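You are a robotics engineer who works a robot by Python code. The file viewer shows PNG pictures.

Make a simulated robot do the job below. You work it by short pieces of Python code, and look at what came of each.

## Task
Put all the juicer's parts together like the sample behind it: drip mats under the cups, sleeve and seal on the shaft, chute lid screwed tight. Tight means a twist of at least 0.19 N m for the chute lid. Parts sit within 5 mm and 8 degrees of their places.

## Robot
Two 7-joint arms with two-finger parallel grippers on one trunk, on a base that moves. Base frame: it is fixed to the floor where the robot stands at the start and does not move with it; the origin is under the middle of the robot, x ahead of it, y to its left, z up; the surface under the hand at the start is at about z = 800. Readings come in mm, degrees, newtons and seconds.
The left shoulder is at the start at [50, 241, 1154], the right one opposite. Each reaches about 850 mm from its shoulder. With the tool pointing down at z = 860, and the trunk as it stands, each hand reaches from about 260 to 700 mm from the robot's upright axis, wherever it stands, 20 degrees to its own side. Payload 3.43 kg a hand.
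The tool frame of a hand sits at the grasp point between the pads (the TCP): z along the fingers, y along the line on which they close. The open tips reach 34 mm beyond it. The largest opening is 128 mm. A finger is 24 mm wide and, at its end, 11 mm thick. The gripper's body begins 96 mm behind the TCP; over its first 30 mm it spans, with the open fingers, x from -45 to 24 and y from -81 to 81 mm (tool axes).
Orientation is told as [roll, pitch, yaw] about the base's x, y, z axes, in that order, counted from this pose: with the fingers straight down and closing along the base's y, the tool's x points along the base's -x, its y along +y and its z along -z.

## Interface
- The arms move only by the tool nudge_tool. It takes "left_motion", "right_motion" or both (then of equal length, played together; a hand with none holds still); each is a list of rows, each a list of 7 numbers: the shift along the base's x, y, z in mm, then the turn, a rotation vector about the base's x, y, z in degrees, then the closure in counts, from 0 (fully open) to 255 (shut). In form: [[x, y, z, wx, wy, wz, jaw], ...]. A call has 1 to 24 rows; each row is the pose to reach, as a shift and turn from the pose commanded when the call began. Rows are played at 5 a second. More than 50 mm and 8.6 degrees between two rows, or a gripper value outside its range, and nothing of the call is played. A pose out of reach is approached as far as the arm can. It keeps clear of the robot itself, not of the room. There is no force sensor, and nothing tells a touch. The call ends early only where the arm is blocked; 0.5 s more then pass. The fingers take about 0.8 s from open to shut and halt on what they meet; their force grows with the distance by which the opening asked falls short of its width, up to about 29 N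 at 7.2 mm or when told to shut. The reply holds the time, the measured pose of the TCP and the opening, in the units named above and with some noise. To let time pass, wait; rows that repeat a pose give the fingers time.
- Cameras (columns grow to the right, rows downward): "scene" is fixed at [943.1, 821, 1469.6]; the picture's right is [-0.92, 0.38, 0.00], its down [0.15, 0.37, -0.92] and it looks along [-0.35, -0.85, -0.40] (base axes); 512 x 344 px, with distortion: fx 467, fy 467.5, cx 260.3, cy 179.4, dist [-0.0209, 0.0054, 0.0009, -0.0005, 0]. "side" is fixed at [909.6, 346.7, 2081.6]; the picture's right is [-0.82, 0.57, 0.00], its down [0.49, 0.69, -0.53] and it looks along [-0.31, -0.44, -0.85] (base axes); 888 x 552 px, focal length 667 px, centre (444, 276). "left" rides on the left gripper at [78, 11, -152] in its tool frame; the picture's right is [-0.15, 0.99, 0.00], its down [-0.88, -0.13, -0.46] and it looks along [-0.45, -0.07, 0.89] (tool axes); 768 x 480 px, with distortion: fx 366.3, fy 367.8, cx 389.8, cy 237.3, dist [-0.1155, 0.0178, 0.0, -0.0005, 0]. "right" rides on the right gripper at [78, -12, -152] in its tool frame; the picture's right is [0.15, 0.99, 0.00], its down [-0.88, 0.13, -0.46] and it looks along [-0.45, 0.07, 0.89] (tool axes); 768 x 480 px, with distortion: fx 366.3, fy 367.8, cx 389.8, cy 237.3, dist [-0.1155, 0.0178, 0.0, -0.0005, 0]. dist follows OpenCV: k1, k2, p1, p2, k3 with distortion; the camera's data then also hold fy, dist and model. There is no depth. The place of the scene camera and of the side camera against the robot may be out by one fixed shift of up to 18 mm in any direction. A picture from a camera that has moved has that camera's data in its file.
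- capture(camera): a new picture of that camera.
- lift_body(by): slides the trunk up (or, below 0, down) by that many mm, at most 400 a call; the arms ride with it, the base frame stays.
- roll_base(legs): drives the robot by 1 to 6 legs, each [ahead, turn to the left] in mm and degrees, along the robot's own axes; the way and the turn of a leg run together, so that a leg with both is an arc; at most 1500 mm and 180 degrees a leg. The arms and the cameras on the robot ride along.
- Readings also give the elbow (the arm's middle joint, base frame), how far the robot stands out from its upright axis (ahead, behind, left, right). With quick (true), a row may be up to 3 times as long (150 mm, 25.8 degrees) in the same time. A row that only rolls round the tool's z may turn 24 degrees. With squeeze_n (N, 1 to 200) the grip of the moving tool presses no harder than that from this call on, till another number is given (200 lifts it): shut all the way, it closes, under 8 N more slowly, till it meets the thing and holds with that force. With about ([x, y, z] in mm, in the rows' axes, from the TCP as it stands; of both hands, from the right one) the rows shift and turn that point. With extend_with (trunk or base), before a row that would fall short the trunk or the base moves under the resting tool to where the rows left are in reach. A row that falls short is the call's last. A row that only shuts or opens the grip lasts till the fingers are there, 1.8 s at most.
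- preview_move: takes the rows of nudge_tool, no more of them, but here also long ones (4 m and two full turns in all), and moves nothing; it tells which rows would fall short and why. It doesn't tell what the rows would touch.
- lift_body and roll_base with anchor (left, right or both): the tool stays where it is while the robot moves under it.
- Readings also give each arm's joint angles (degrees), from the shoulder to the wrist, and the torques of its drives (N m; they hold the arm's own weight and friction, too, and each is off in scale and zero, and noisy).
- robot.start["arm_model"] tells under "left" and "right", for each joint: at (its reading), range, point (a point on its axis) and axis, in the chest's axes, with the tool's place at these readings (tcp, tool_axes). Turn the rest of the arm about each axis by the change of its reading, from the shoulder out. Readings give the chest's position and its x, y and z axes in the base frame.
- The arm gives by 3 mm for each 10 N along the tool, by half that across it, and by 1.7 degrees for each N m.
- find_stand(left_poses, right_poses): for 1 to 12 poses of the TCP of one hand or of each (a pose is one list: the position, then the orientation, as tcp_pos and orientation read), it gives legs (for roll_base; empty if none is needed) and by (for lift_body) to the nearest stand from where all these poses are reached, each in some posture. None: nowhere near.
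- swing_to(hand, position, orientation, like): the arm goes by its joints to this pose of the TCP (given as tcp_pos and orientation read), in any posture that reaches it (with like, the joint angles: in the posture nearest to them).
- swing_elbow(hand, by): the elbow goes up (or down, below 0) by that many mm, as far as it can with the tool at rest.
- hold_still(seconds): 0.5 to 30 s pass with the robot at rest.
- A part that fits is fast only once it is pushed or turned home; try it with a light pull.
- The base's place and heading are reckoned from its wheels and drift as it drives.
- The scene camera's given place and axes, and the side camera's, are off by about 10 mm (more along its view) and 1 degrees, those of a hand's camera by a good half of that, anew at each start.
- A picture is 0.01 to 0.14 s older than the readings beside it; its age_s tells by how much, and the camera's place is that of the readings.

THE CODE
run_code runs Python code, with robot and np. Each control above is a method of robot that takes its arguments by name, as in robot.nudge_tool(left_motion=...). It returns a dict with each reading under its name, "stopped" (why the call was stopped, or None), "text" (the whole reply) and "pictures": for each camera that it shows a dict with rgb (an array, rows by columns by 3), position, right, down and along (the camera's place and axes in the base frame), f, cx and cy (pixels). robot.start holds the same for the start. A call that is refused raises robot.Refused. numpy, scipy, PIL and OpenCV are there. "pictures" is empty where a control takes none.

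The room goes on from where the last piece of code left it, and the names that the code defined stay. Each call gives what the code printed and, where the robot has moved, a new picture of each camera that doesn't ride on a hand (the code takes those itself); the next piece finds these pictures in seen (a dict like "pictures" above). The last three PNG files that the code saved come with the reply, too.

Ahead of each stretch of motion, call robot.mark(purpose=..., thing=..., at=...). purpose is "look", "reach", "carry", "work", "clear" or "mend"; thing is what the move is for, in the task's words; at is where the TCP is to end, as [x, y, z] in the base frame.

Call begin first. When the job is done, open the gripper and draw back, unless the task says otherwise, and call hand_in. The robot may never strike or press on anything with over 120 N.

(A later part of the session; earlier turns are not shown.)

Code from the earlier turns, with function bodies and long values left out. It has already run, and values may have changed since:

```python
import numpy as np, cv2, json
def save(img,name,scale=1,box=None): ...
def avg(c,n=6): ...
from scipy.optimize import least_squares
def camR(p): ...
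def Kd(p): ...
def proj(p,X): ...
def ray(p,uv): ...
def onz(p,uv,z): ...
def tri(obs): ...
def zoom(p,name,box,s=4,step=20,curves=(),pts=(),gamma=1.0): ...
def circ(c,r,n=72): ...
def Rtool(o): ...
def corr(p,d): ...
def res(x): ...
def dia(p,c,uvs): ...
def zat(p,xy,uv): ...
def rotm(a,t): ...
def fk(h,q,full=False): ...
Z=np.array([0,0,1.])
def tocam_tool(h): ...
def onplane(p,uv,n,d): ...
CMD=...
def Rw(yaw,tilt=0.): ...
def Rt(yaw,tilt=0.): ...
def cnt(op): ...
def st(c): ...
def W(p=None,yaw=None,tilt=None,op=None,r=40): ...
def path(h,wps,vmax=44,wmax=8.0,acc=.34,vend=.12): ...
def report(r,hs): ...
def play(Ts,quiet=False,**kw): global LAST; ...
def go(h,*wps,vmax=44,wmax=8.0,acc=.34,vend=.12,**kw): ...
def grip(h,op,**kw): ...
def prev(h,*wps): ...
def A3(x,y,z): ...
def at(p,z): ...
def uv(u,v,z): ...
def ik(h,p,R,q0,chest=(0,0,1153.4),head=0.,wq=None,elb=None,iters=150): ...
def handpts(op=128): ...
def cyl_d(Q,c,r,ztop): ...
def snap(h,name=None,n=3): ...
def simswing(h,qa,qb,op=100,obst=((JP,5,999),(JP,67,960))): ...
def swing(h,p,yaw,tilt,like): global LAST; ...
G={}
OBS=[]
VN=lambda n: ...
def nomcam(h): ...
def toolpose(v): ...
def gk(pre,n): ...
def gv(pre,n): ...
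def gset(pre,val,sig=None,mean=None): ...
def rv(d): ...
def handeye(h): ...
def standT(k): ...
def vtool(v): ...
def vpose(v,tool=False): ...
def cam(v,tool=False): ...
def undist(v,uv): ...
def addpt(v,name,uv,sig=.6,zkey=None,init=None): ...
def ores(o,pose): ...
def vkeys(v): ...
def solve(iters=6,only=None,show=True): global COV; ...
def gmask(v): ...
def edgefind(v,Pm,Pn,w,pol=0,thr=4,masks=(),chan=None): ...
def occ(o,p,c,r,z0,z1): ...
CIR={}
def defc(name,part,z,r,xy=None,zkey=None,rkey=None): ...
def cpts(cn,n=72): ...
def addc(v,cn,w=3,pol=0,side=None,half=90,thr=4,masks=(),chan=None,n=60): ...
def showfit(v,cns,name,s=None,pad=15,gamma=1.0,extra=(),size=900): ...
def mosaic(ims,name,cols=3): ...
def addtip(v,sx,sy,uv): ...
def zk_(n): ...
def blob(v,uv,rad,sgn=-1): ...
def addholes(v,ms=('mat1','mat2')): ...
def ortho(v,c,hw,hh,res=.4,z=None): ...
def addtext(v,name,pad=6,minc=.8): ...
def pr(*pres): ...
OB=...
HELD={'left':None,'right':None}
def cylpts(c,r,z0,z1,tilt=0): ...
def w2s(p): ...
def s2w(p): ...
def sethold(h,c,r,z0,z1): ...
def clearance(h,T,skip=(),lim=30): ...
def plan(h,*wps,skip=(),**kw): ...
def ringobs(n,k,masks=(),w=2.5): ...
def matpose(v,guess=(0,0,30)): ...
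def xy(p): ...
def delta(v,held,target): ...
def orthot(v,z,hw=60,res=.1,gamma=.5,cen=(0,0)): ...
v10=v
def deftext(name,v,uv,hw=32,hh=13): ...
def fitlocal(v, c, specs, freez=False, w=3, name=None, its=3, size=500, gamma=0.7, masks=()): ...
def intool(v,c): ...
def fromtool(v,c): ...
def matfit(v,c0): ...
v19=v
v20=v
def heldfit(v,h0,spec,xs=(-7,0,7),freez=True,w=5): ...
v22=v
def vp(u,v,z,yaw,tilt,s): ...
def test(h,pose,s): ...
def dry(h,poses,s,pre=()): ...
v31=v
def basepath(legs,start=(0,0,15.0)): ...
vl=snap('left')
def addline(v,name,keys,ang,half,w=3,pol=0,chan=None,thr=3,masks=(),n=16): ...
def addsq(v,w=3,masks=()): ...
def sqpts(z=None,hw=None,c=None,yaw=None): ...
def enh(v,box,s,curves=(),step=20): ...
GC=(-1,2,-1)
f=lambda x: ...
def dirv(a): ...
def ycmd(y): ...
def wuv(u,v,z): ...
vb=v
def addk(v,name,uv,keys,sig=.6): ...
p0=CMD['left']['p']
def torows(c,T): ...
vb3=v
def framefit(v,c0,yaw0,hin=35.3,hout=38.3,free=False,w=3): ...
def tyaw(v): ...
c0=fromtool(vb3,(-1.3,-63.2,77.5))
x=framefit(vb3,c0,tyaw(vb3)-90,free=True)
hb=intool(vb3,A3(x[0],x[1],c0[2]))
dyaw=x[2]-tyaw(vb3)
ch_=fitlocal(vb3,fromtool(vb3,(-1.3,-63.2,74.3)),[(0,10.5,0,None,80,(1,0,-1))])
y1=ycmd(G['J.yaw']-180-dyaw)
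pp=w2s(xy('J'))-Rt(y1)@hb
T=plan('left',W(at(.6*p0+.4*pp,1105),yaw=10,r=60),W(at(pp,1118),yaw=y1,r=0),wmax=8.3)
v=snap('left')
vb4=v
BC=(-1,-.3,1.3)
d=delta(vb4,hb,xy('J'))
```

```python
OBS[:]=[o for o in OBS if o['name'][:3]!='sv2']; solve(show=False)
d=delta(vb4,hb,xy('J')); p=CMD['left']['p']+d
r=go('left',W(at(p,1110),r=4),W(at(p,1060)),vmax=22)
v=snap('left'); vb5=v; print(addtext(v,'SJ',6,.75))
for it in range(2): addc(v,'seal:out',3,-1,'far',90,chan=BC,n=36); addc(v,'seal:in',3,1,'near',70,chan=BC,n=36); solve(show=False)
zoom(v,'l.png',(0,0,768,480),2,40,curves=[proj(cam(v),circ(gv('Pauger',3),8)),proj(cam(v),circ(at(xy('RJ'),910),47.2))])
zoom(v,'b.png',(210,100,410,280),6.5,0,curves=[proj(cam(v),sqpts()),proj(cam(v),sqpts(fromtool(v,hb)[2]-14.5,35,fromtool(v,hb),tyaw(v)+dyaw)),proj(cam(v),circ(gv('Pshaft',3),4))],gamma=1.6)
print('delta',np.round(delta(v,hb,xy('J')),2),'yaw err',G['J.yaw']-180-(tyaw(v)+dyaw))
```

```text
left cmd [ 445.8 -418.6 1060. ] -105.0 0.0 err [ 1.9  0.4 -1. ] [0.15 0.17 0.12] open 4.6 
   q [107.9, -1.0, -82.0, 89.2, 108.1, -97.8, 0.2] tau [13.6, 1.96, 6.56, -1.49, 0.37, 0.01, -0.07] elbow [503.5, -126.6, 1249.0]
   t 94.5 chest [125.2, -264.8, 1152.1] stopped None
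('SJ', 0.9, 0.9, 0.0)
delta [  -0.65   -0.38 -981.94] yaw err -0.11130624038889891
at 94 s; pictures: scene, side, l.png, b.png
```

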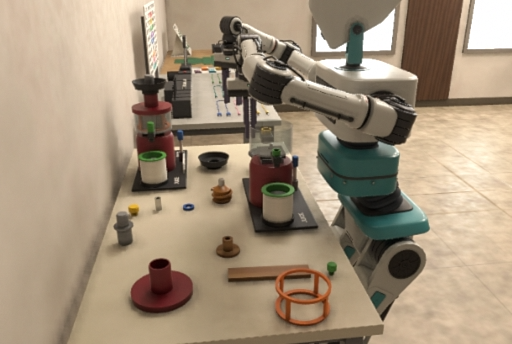

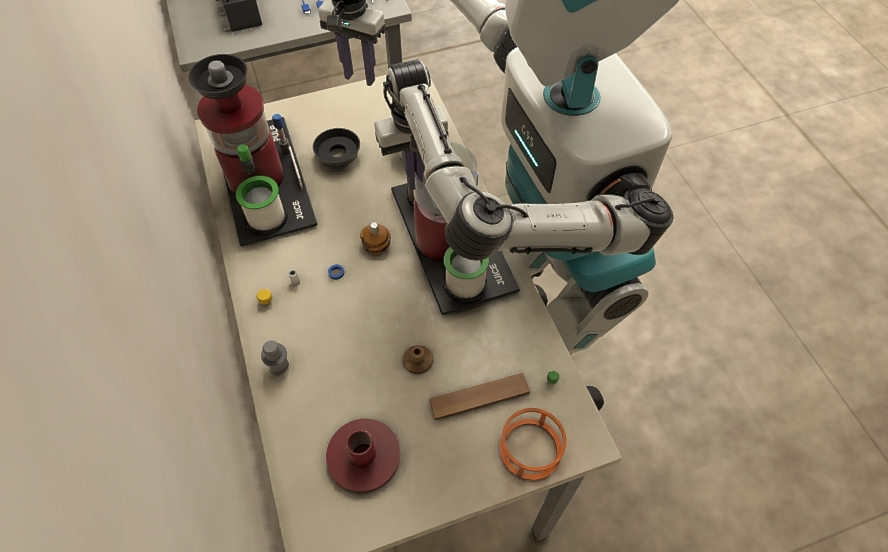

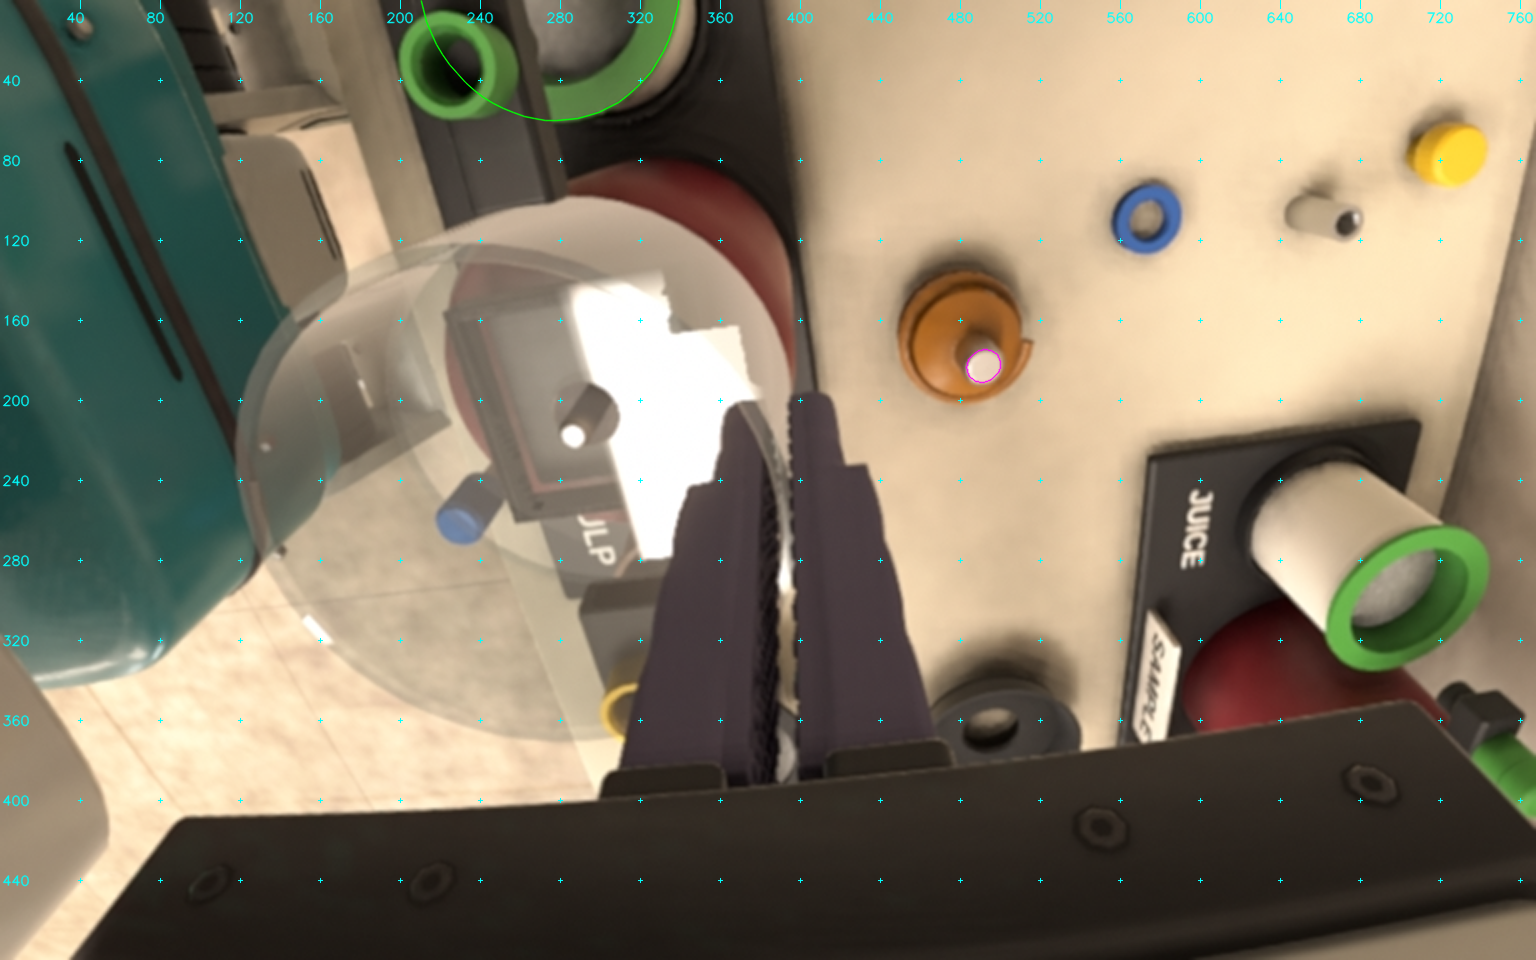

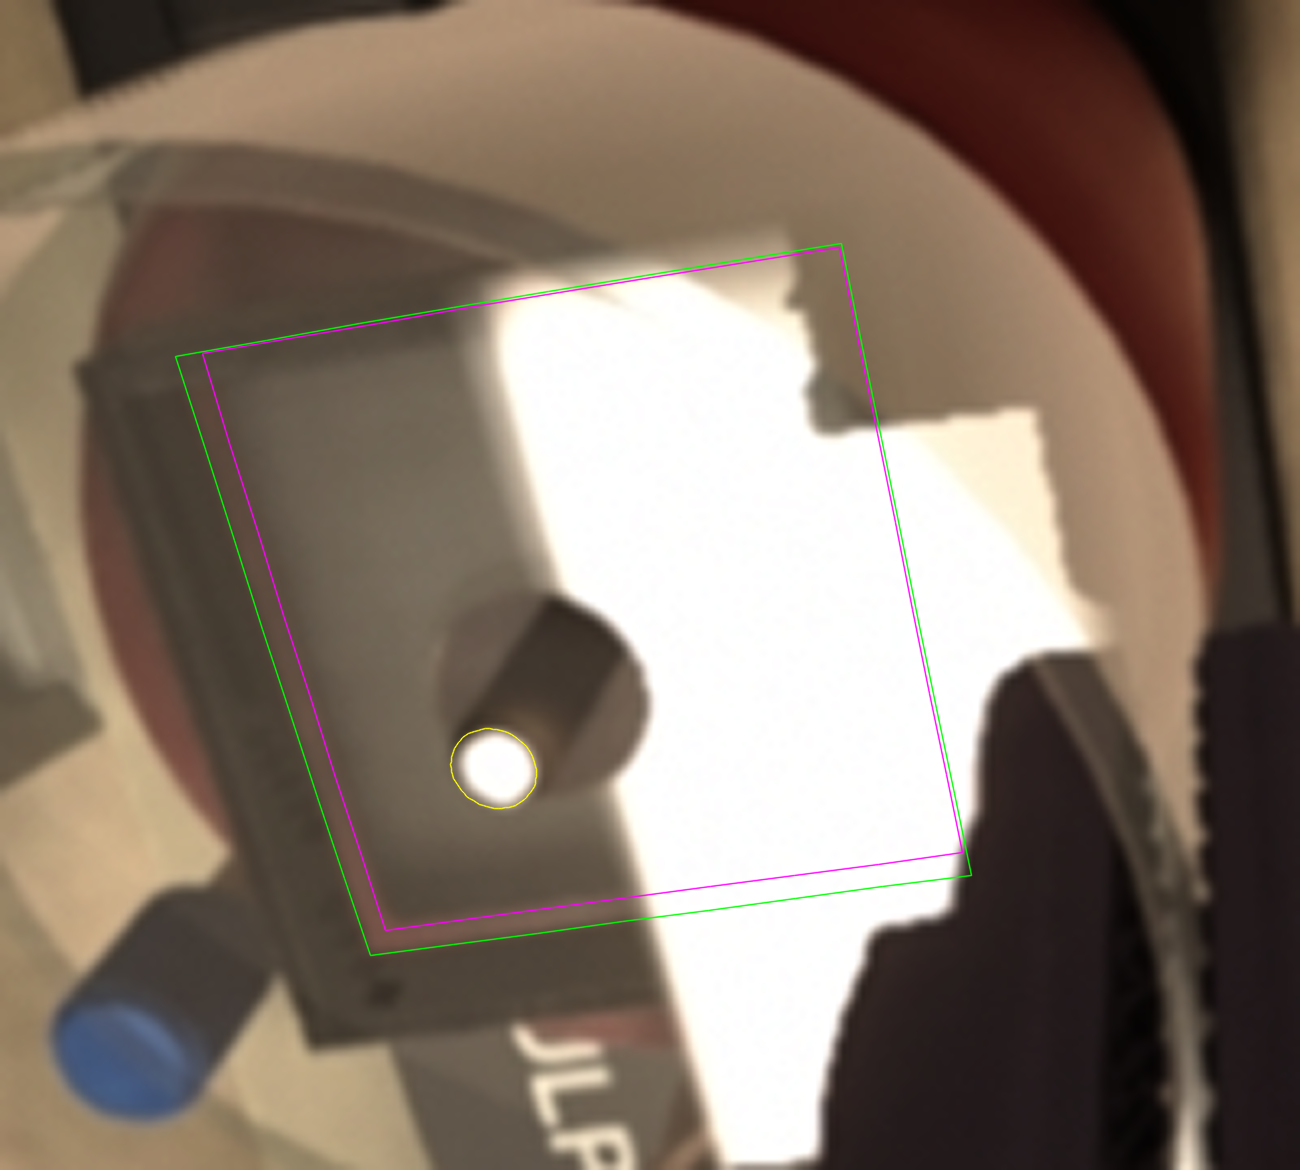

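```python
addpt(vb5,'Pshaft',(286.1,217.7),.5); addpt(vb5,'Pauger',(491.7,182.7),.7); addpt(vb5,'Psleeve',(674,111),.8); solve(show=False)
d=delta(vb5,hb,xy('J')); print(np.round(d,2)); p=CMD['left']['p']+d
r=go('left',W(at(p,1058),r=1),W(at(p,1041)),vmax=6)
v=snap('left'); vb6=v; print(addtext(v,'SJ',6,.75))
for it in range(2): addc(v,'seal:out',3,-1,'far',90,chan=BC,n=36); addc(v,'seal:in',3,1,'near',70,chan=BC,n=36); solve(show=False)
print('frame top',np.round(fromtool(v,hb),1))
zoom(v,'b.png',(210,100,410,280),6.5,0,curves=[proj(cam(v),sqpts()),proj(cam(v),sqpts(fromtool(v,hb)[2]-14.5,35,fromtool(v,hb),tyaw(v)+dyaw)),proj(cam(v),circ(gv('Pshaft',3),4))],gamma=1.3)
vs=snap('scene',n=6); mosaic([zoom(vs,None,(240,110,305,185),10,0),zoom(vs,None,(120,90,185,165),10,0)],'a.png')
```

```text
[  -0.55   -0.47 -981.94]
left cmd [ 445.2 -419.  1041. ] -105.0 0.0 err [1.6 0.6 2. ] [0.08 0.29 0.12] open 4.6 
   q [106.9, -0.6, -84.0, 90.6, 107.3, -95.4, 0.5] tau [12.4, 1.03, 5.59, -1.15, 0.25, 0.01, -0.06] elbow [509.2, -129.6, 1245.6]
   t 95.7 chest [123.8, -264.5, 1153.4] stopped None
('SJ', 0.9, 0.0, 0.2)
frame top [ 391.4 -405.5  965.5]
at 96 s; pictures: scene, side, b.png, a.png
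```

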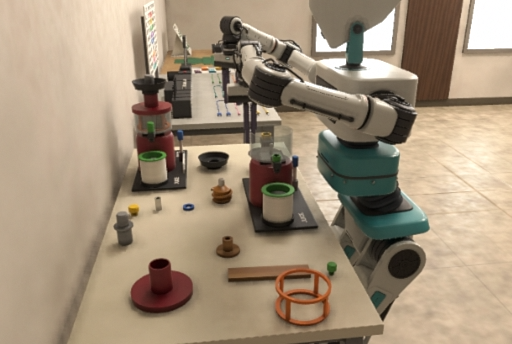

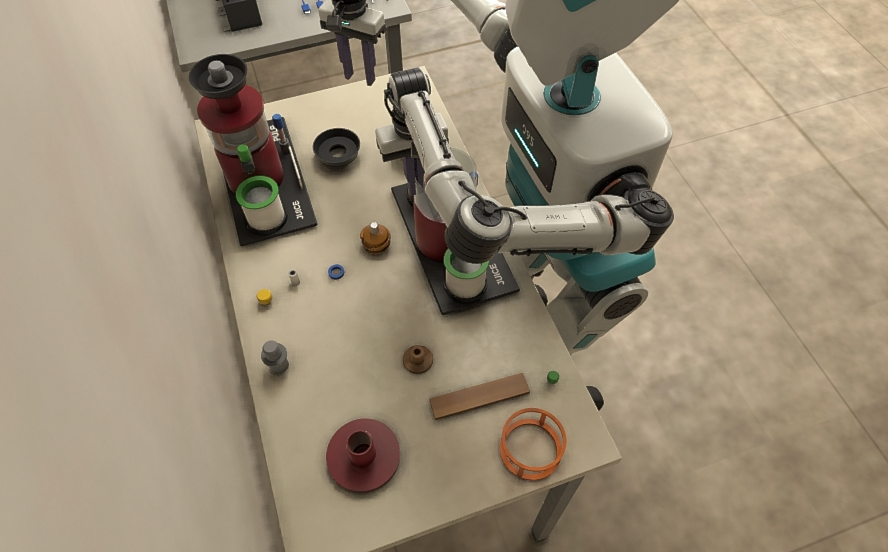

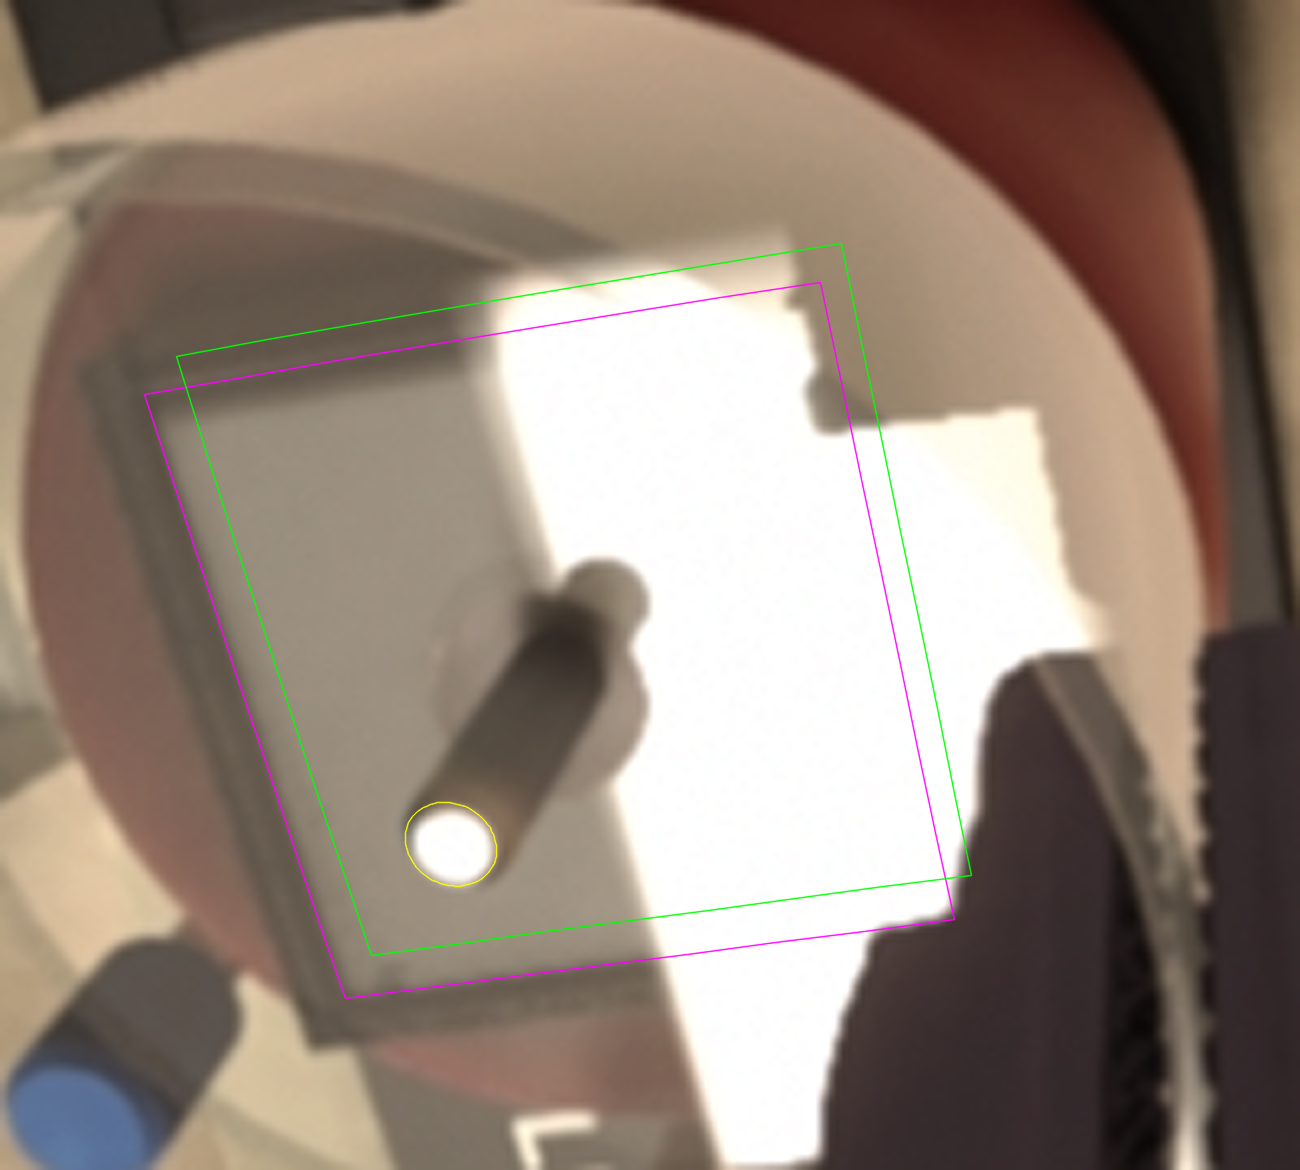

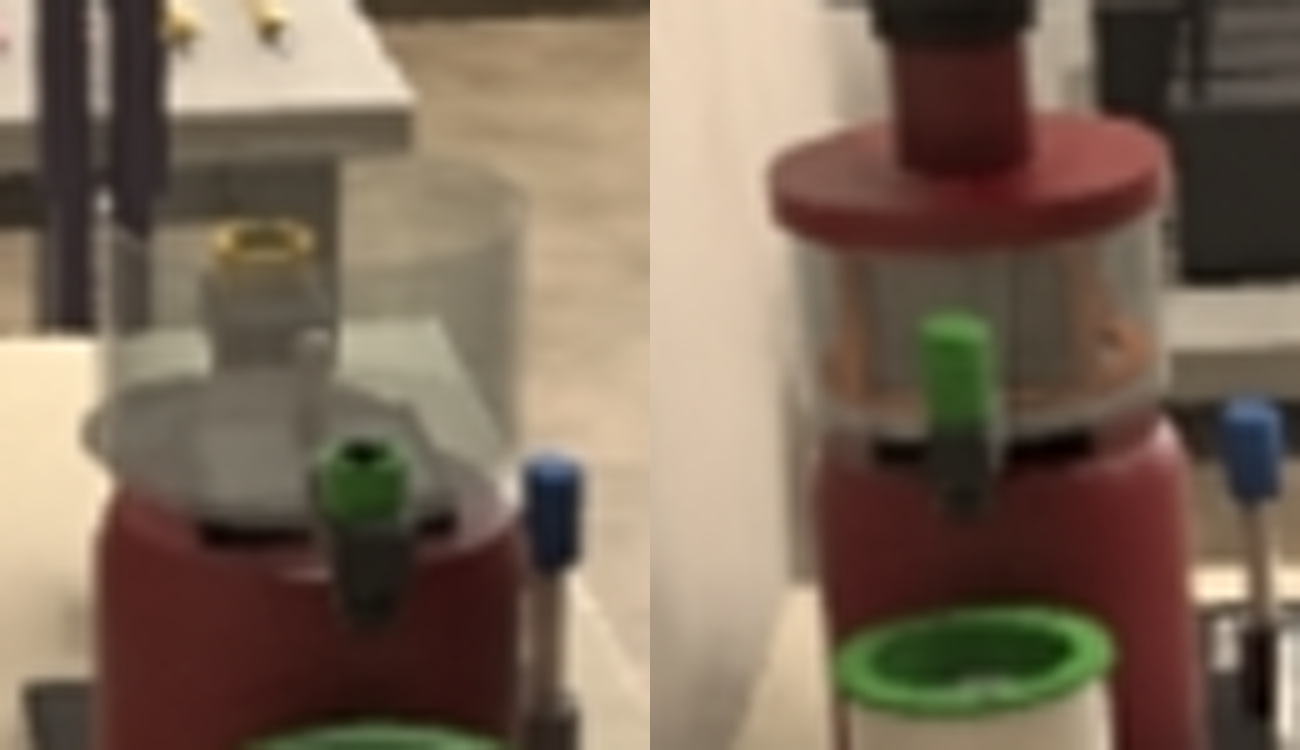

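```python
def plan2(wl,wr,delay=(0,0),**kw):
    Ts={'left':path('left',wl,**kw),'right':path('right',wr,**kw)}
    for h,k in zip(('left','right'),delay):
        if k: Ts[h]=np.r_[np.repeat(st(CMD[h])[None],k,0),Ts[h]]
    n=max(len(T) for T in Ts.values()); Ts={h:np.r_[T,np.repeat(T[-1:],n-len(T),0)] for h,T in Ts.items()}
    i=np.arange(n) if n<=24 else np.round(np.linspace(0,n-1,24)).astype(int)
    r=robot.preview_move(**{h+'_motion':torows(st(CMD[h]),T[i]) for h,T in Ts.items()}); print(n,'rows:',r['text'],'| near:',{h:clearance(h,T) for h,T in Ts.items()}); return Ts
# cage and sleeve from earlier pictures
OC=(1,-.3,-.9)
defc('out','cage',858,60.3,gv('Pcage',2)); defc('in','cage',None,53.5,None,'cage.z_out')
OBS[:]=[o for o in OBS if o['name']!='Pcage']
for it in range(3):
    w=5 if it==0 else 2
    for a in('right0','right5','right6','right7'): addc(a,'cage:out',w,-1,'far',80,chan=OC); addc(a,'cage:in',w,1,'far',80,chan=OC)
    for a in('right0',): addc(a,'cage:in',w,1,None,80,chan=OC)
    addc(vl,'cage:out',w,-1,'far',80,chan=OC); addc('side0','cage:out',2,-1,'far',80,chan=OC)
    solve(show=False)
pr('cage','Psleeve')
mosaic([showfit(a,['cage:out','cage:in'],None,size=700,pad=45) for a in('right6','right0',vl,'scene0')],'a.png',2)
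robot.mark(purpose='clear',thing='bowl',at=list(map(float,at(CMD['left']['p'],1100))))
q=st(CMD['left']); q[2]+=1.5; q[5]=20; r=play({'left':q[None]},quiet=True); HELD['left']=None
JY=G['J.yaw']; OB.update(bowl=(xy('J'),66,1044),gsock=(xy('J')+100.7*dirv(JY+90),16,1002),ysock=(xy('J')-100.7*dirv(JY+90),22,1002),sleeve=(gv('Psleeve',3),9,841))
sl=w2s(gv('Psleeve',3)); cg=w2s(xy('cage'))
Ts=plan2([W(at(CMD['left']['p'],1110),r=22),W(wuv(570,-100,1100),yaw=-75,op=45,r=80),W(wuv(520,150,985),yaw=-30,op=62,r=70),W(at(cg,925),yaw=-14,op=66)],
         [W(at(sl,985)+A3(-50,-30,0),yaw=-175,tilt=9,op=38,r=80),W(at(sl,900),yaw=-178,tilt=10,op=36)],delay=(0,4))
```

```text
cage x=537.6(0.5) y=96.7(0.4) z_out=861.7(0.7) r_out=61.4(0.2) r_in=51.7(0.2)
Psleeve 0=732.6(1.2) 1=-502.8(0.9) 2=840.7(1.7)
18 rows: every row is in reach | near: {'left': {'bowl': (0, 0.0)}, 'right': {'sleeve': (25, 18.0)}}
at 96 s; pictures: scene, side, a.png
```

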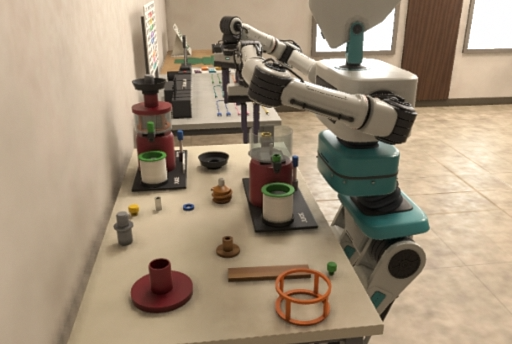

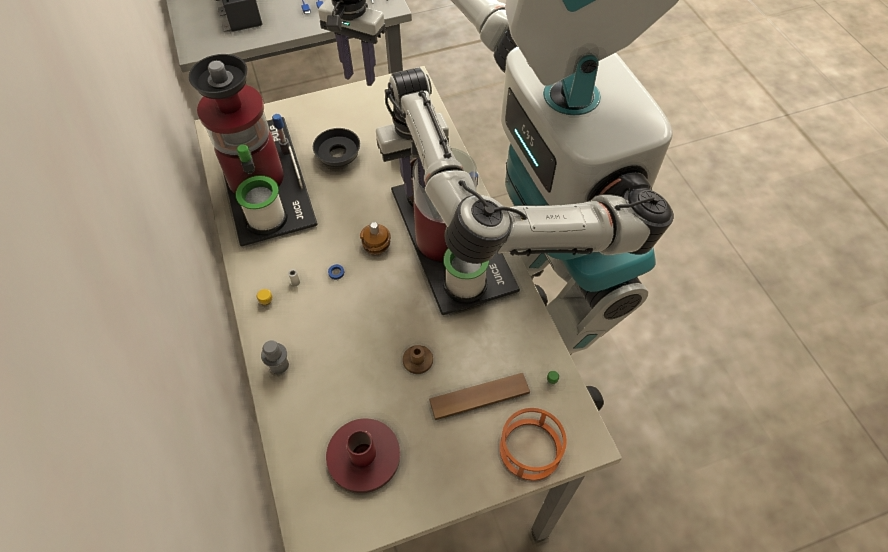

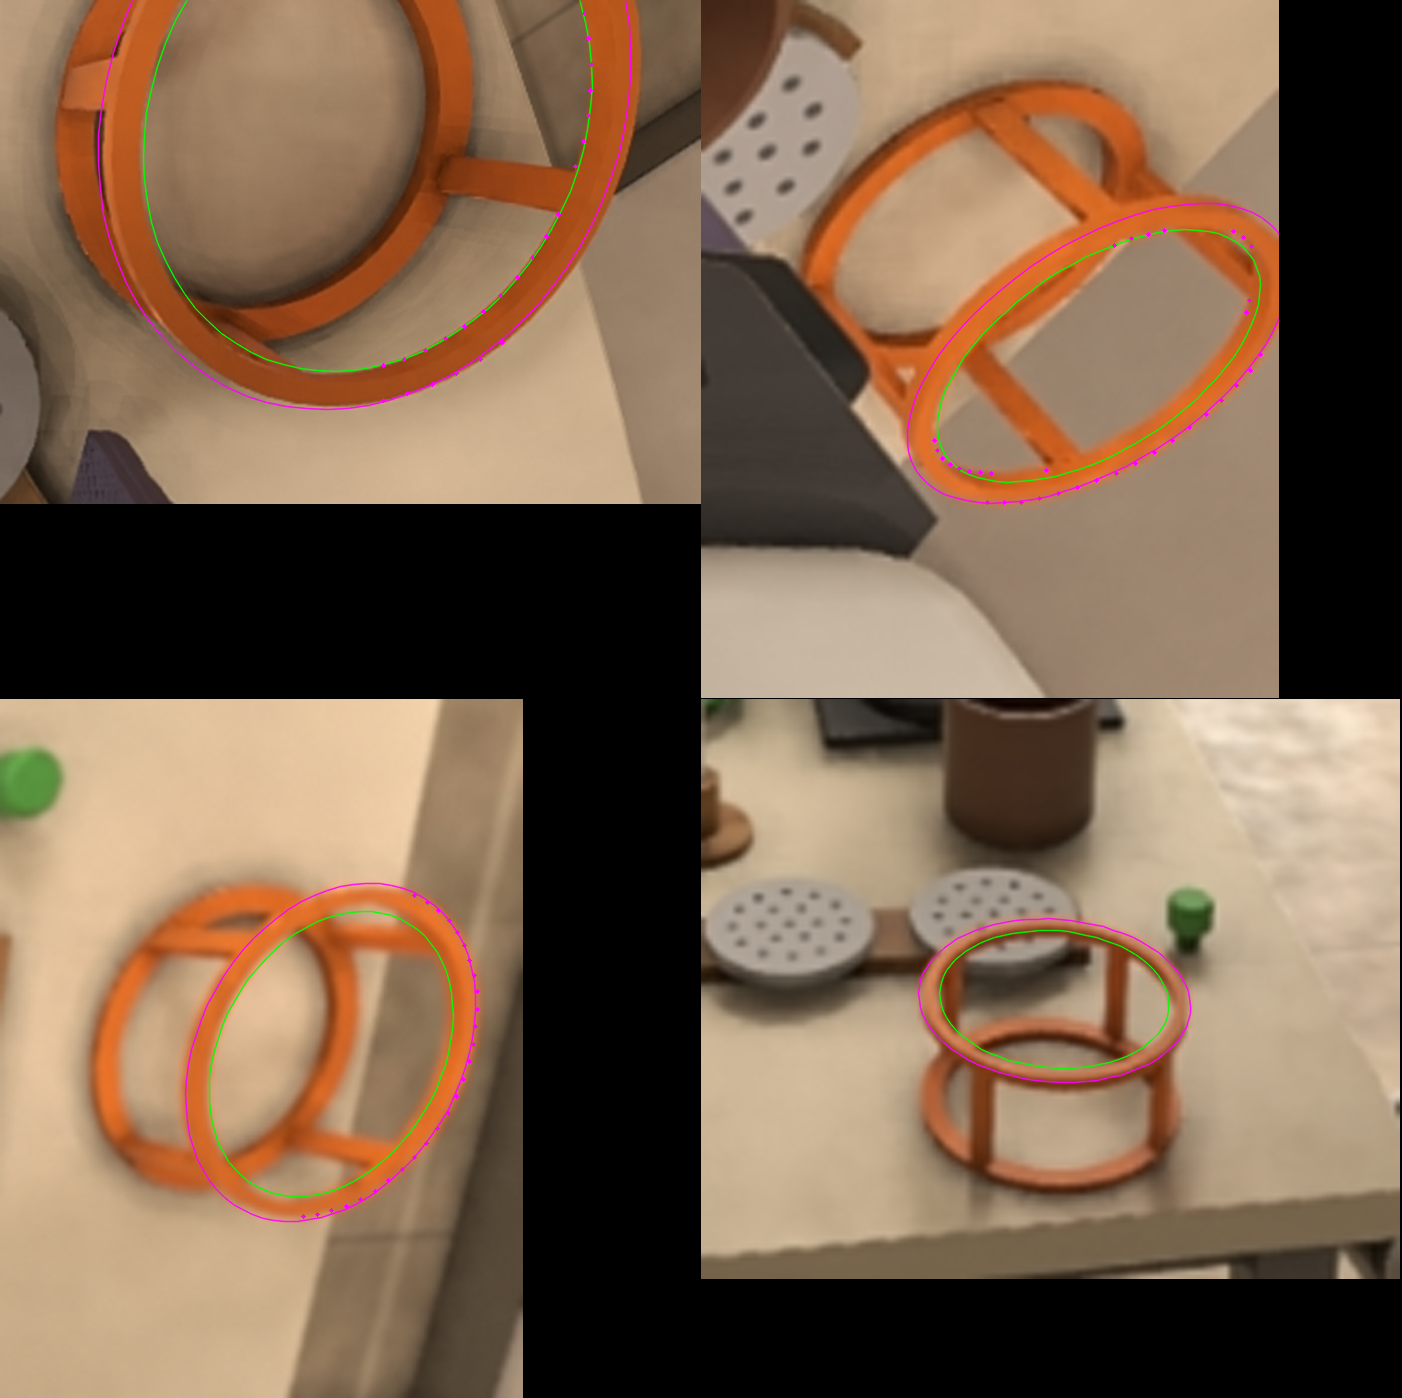

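```python
OBS[:]=[o for o in OBS if o['name'][:4]!='cage']
robot.mark(purpose='reach',thing='sleeve',at=list(map(float,at(sl,852))))
r=play(Ts); vc=snap('left'); v=snap('right'); vsl=v; print(vc['name'],v['name'],addtext(v,'SJ'),addtext(vc,'J'))
zoom(v,'r.png',(0,0,768,480),2,40,curves=[proj(cam(v),circ(gv('Psleeve',3),9)),proj(cam(v),cpts('seal:out'))])
zoom(vc,'l.png',(0,0,768,480),2,40,curves=[proj(cam(vc),cpts('cage:out')),proj(cam(vc),circ(gv('Pgplug',3),10))])
```

```text
left cmd [523.6 101.9 925. ] -14.0 0.0 err [ 1.1  1.1 -0.9] [ 0.1  -0.02  0.  ] open 65.8 
   q [92.9, 97.2, -90.9, 122.0, 90.5, -91.9, 23.3] tau [3.85, -1.37, 5.32, 0.2, 0.18, 0.1, -0.1] elbow [274.1, 263.9, 1152.8]
right cmd [ 727.7 -494.5  900. ] -178.0 10.0 err [ 0.3  0.7 -0.2] [0.19 0.21 0.13] open 36.0 
   q [91.0, 10.8, -97.3, 50.9, -88.8, 76.2, 25.8] tau [16.04, -0.44, 4.98, -0.54, -0.19, -0.22, -0.07] elbow [415.7, -617.0, 1153.4]
   t 100.4 chest [123.6, -264.5, 1152.3] stopped None
left43 right44 ('SJ', 'no', 0.47) None
at 100 s; pictures: scene, side, r.png, l.png
```

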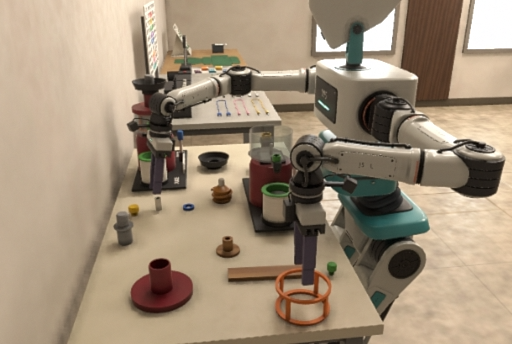

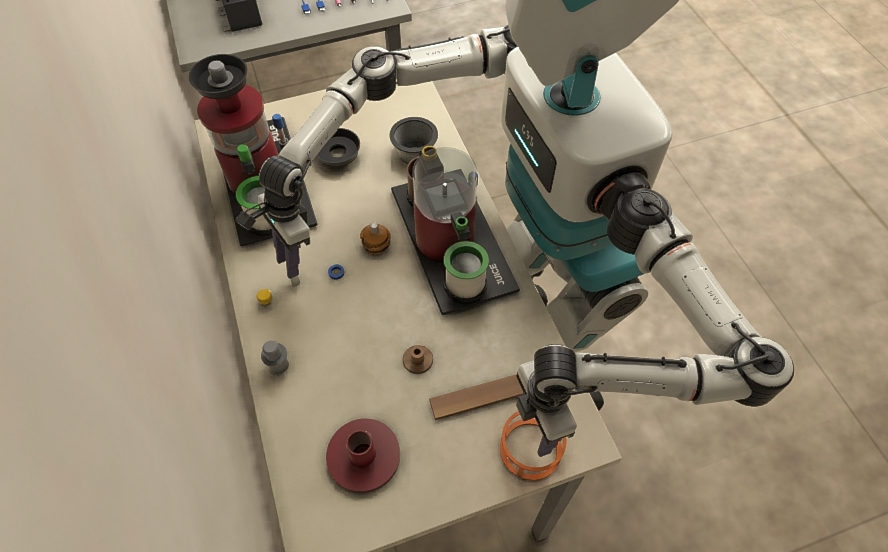

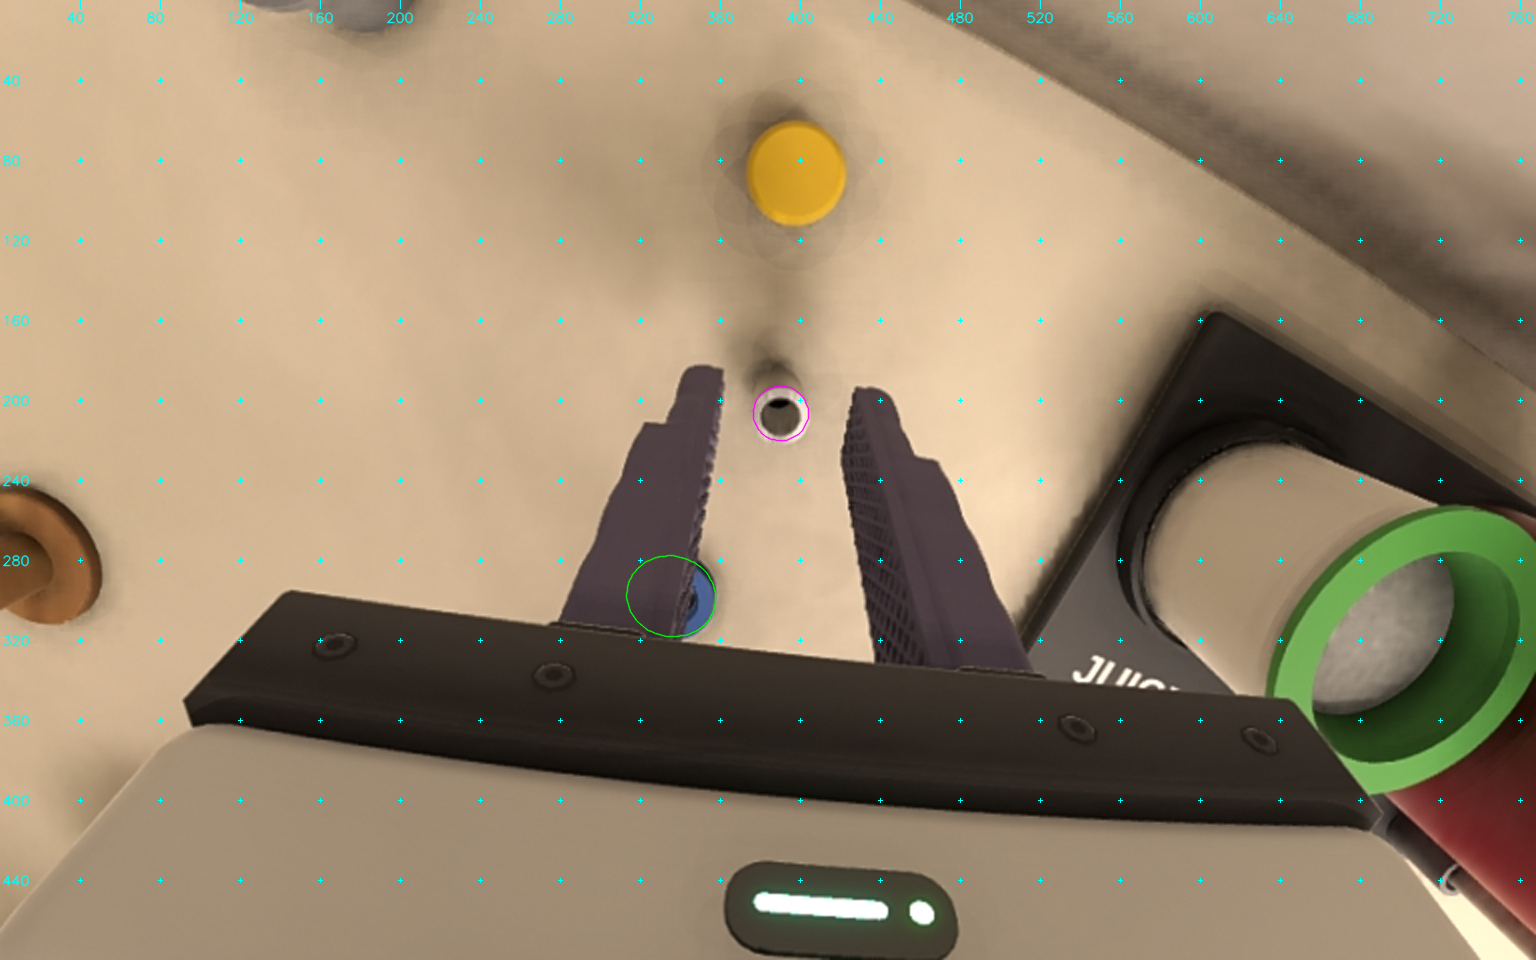

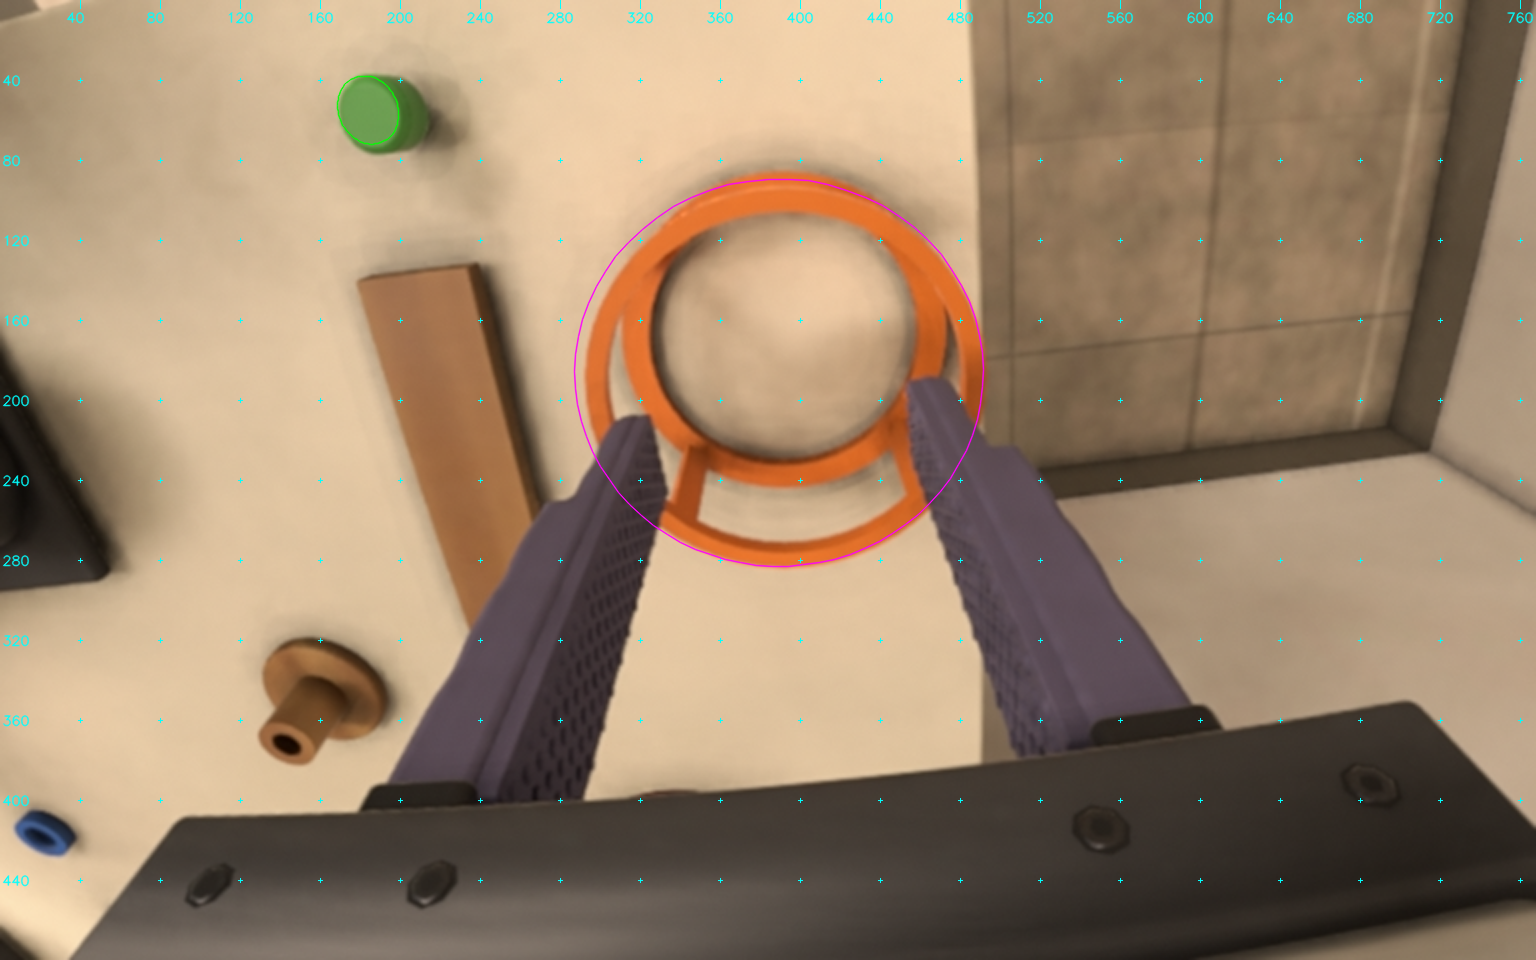

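```python
defc('in','sleeve',841,6.5,gv('Psleeve',2)); 
addk(vsl,'slv',(390.3,207.7),gk('Psleeve',3),.5); addpt(vsl,'Pyplug',(398.3,86),.7); addpt(vb5,'Pyplug',(728,75.5),1.); addpt(v22,'Pyplug',(685,328.5),1.)
addpt(vc,'Pgplug',(184,55),.6); addpt(vc,'Pstand',(143,372),.6); solve(); pr('Psleeve','Pyplug','Pgplug')
d=delta(vsl,(0,0,22),at(gv('Psleeve',3),829)); print(np.round(d,1))
r=go('right',W(CMD['right']['p']+d+25*Z,r=10),W(CMD['right']['p']+d,op=30),quiet=True); r=grip('right',11)
v=snap('right'); vs2=v; top=gv('Psleeve',3)
mosaic([zoom(vsl,None,(360,165,420,245),10,10,curves=[proj(cam(vsl),circ(top,r_)) for r_ in(6.3,9)]+[proj(cam(vsl),circ(at(top,800.5),9))]),zoom(v,None,(360,165,420,245),10,10,curves=[proj(cam(v),circ(top,r_)) for r_ in(6.3,9)]+[proj(cam(v),circ(at(top,800.5),9))])],'a.png')
```

```text
scene [ 2.34  5.99 -7.88 -0.29 -0.37 -0.26] side [-2.52  3.67  8.11 -0.33  0.22  0.29] left [-1.4  -4.02  7.54 -0.17 -0.28  0.57] right [ -1.09   4.14 -11.18  -0.27   0.02  -0.27] 
bad: [('right0', 'Pgplug', 1.0), ('left0', 'Pauger', 0.8), ('left0', 'tip', 1.0), ('left0', 'tip', 1.0), ('right0', 'tip', 1.0), ('right4', 'Pauger', 0.8), ('right4', 'Pshaft', 0.8), ('right4', 'Pbrush', 1.1), ('right27', 'PfrNR', 1.1), ('left32', 'gs', 1.6), ('right28', 'Pstand', 1.4), ('left36', 'tip', 1.0), ('left40', 'Pyplug', 1.4), ('right22', 'Pyplug', 2.3)]
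Psleeve 0=732.1(0.6) 1=-502.5(0.6) 2=841.2(1.0)
Pyplug 0=808.5(0.7) 1=-495.6(0.7) 2=826.7(1.1)
Pgplug 0=412.1(0.5) 1=11.0(0.4) 2=827.4(0.8)
[ -4.4  -1.  -49. ]
right cmd [ 723.3 -495.4  851. ] -178.0 10.0 err [ 0.3 -0.4 -0.9] [0.09 0.1  0.22] open 18.2 
   q [86.7, 11.2, -98.9, 51.4, -91.0, 71.6, 26.5] tau [15.51, -0.93, 4.64, -0.47, 0.0, -0.11, -0.15] elbow [413.8, -617.8, 1132.1]
   t 102.5 chest [123.6, -264.5, 1152.3] stopped None
at 103 s; pictures: scene, side, a.png
```

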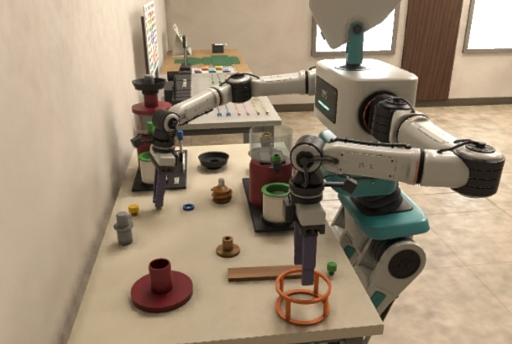

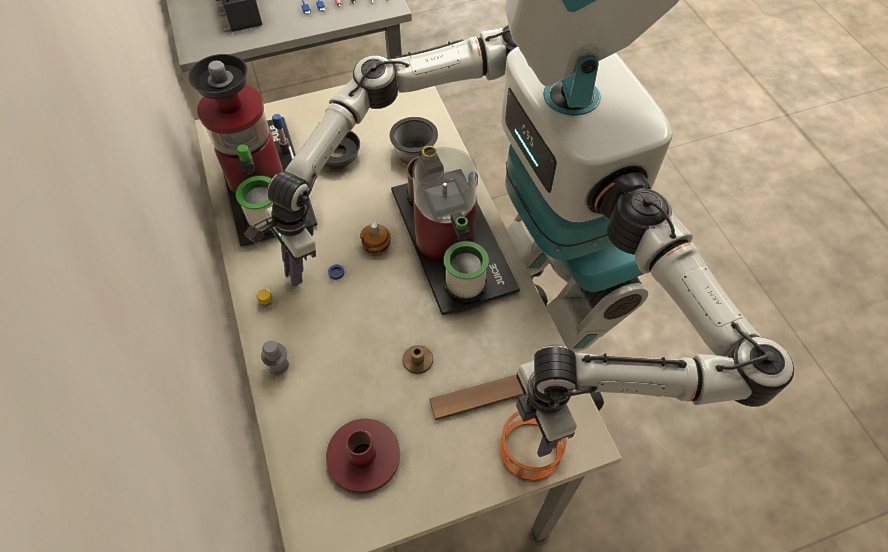

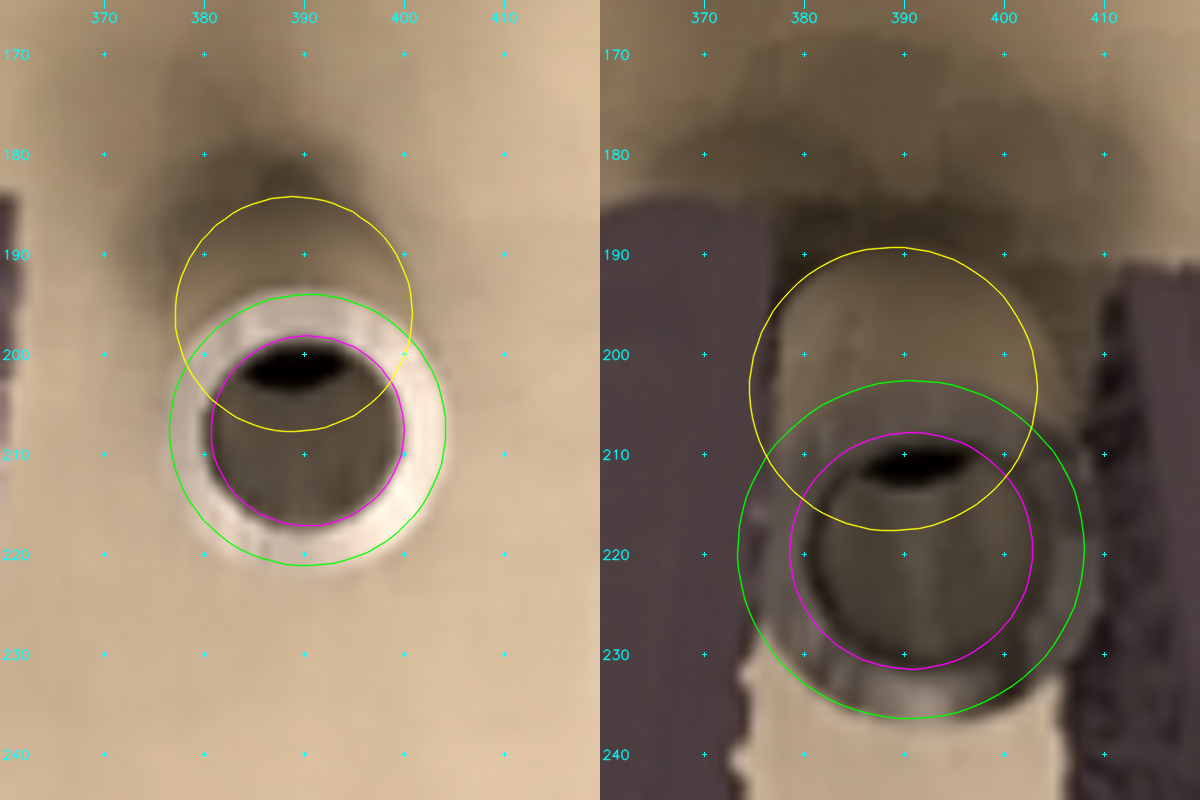

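```python
ht=intool(vs2,onz(cam(vs2),(392.3,220.0),top[2])[0]); hbm=intool(vs2,onz(cam(vs2),(391.0,203.4),800.5)[0]); Rr_=vtool(vs2)[1]; print(np.round(ht,1),np.round(hbm,1),np.round(Rr_@(hbm-ht),1))
del OB['sleeve']; sethold('right',top,9,800,841)
def tcpfor(h_,target,yaw,tilt=0.): return w2s(target)-Rt(yaw,tilt)@np.array(h_,float)
pj=tcpfor(hbm,at(xy('J'),1026),-170,10); p0=CMD['right']['p']
T=plan('right',W(at(p0,1000)+A3(-30,5,0),r=80),W(at(pj,1125)+A3(110,-30,0),yaw=-172,r=60),W(at(pj,1125),yaw=-170,r=28),W(pj),skip=('bowl',))
print(clearance('right',T[:-3]))
robot.mark(purpose='carry',thing='sleeve',at=list(map(float,at(pj,1015))))
r=play({'right':T}); v=snap('right'); vs3=v; print(addtext(v,'J'),addtext(v,'P'),addtext(v,'PU'),addtext(v,'JU'))
defc('out','ys2',1001.4,None,xy('J')-100.7*dirv(JY+90),None,'ysock.r_out'); defc('in','ys2',None,None,None,'ys2.z_out','ysock.r_in')
defc('out','gs2',None,None,xy('J')+100.7*dirv(JY+90),'ys2.z_out','gsock.r_out'); defc('in','gs2',None,None,None,'ys2.z_out','gsock.r_in')
zoom(v,'r.png',(0,0,768,480),2,40,curves=[proj(cam(v),circ(gv('Pshaft',3),4)),proj(cam(v),cpts('ys2:out')),proj(cam(v),cpts('gs2:out')),proj(cam(v),circ(at(xy('J'),1044),65.5)),proj(cam(v),sqpts())])
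zoom(v,'a.png',(360,160,425,245),12,10,curves=[proj(cam(v),circ(gv('Pshaft',3),4)),proj(cam(v),circ(at(xy('J'),969),10.5)),proj(cam(v),circ(fromtool(v,hbm),9)),proj(cam(v),circ(fromtool(v,ht),9))])
```

```text
[ 2.1 -0.1  9.5] [-4.6  0.4 49.7] [  0.3  -0.4 -40.7]
15 rows: every row is in reach | near: {'shaft': (21, 15.0)}
{'bowl': (28, 10.8)}
right cmd [ 380.8 -403.1 1075.7] -170.0 10.0 err [ 1.4  0.7 -0.2] [ 0.27  0.15 -0.15] open 18.0 
   q [120.5, 33.0, -82.3, 131.3, -64.3, 88.3, 78.1] tau [7.57, -1.19, 4.6, -3.47, -0.19, -0.07, -0.1] elbow [312.2, -707.9, 1292.0]
   t 105.8 chest [123.6, -264.5, 1152.7] stopped None
('J', 0.94, 0.5, -0.2) ('P', 'no', 0.01) ('PU', 'no', 0.04) ('JU', 0.93, 0.4, -0.1)
at 106 s; pictures: scene, side, r.png, a.png
```

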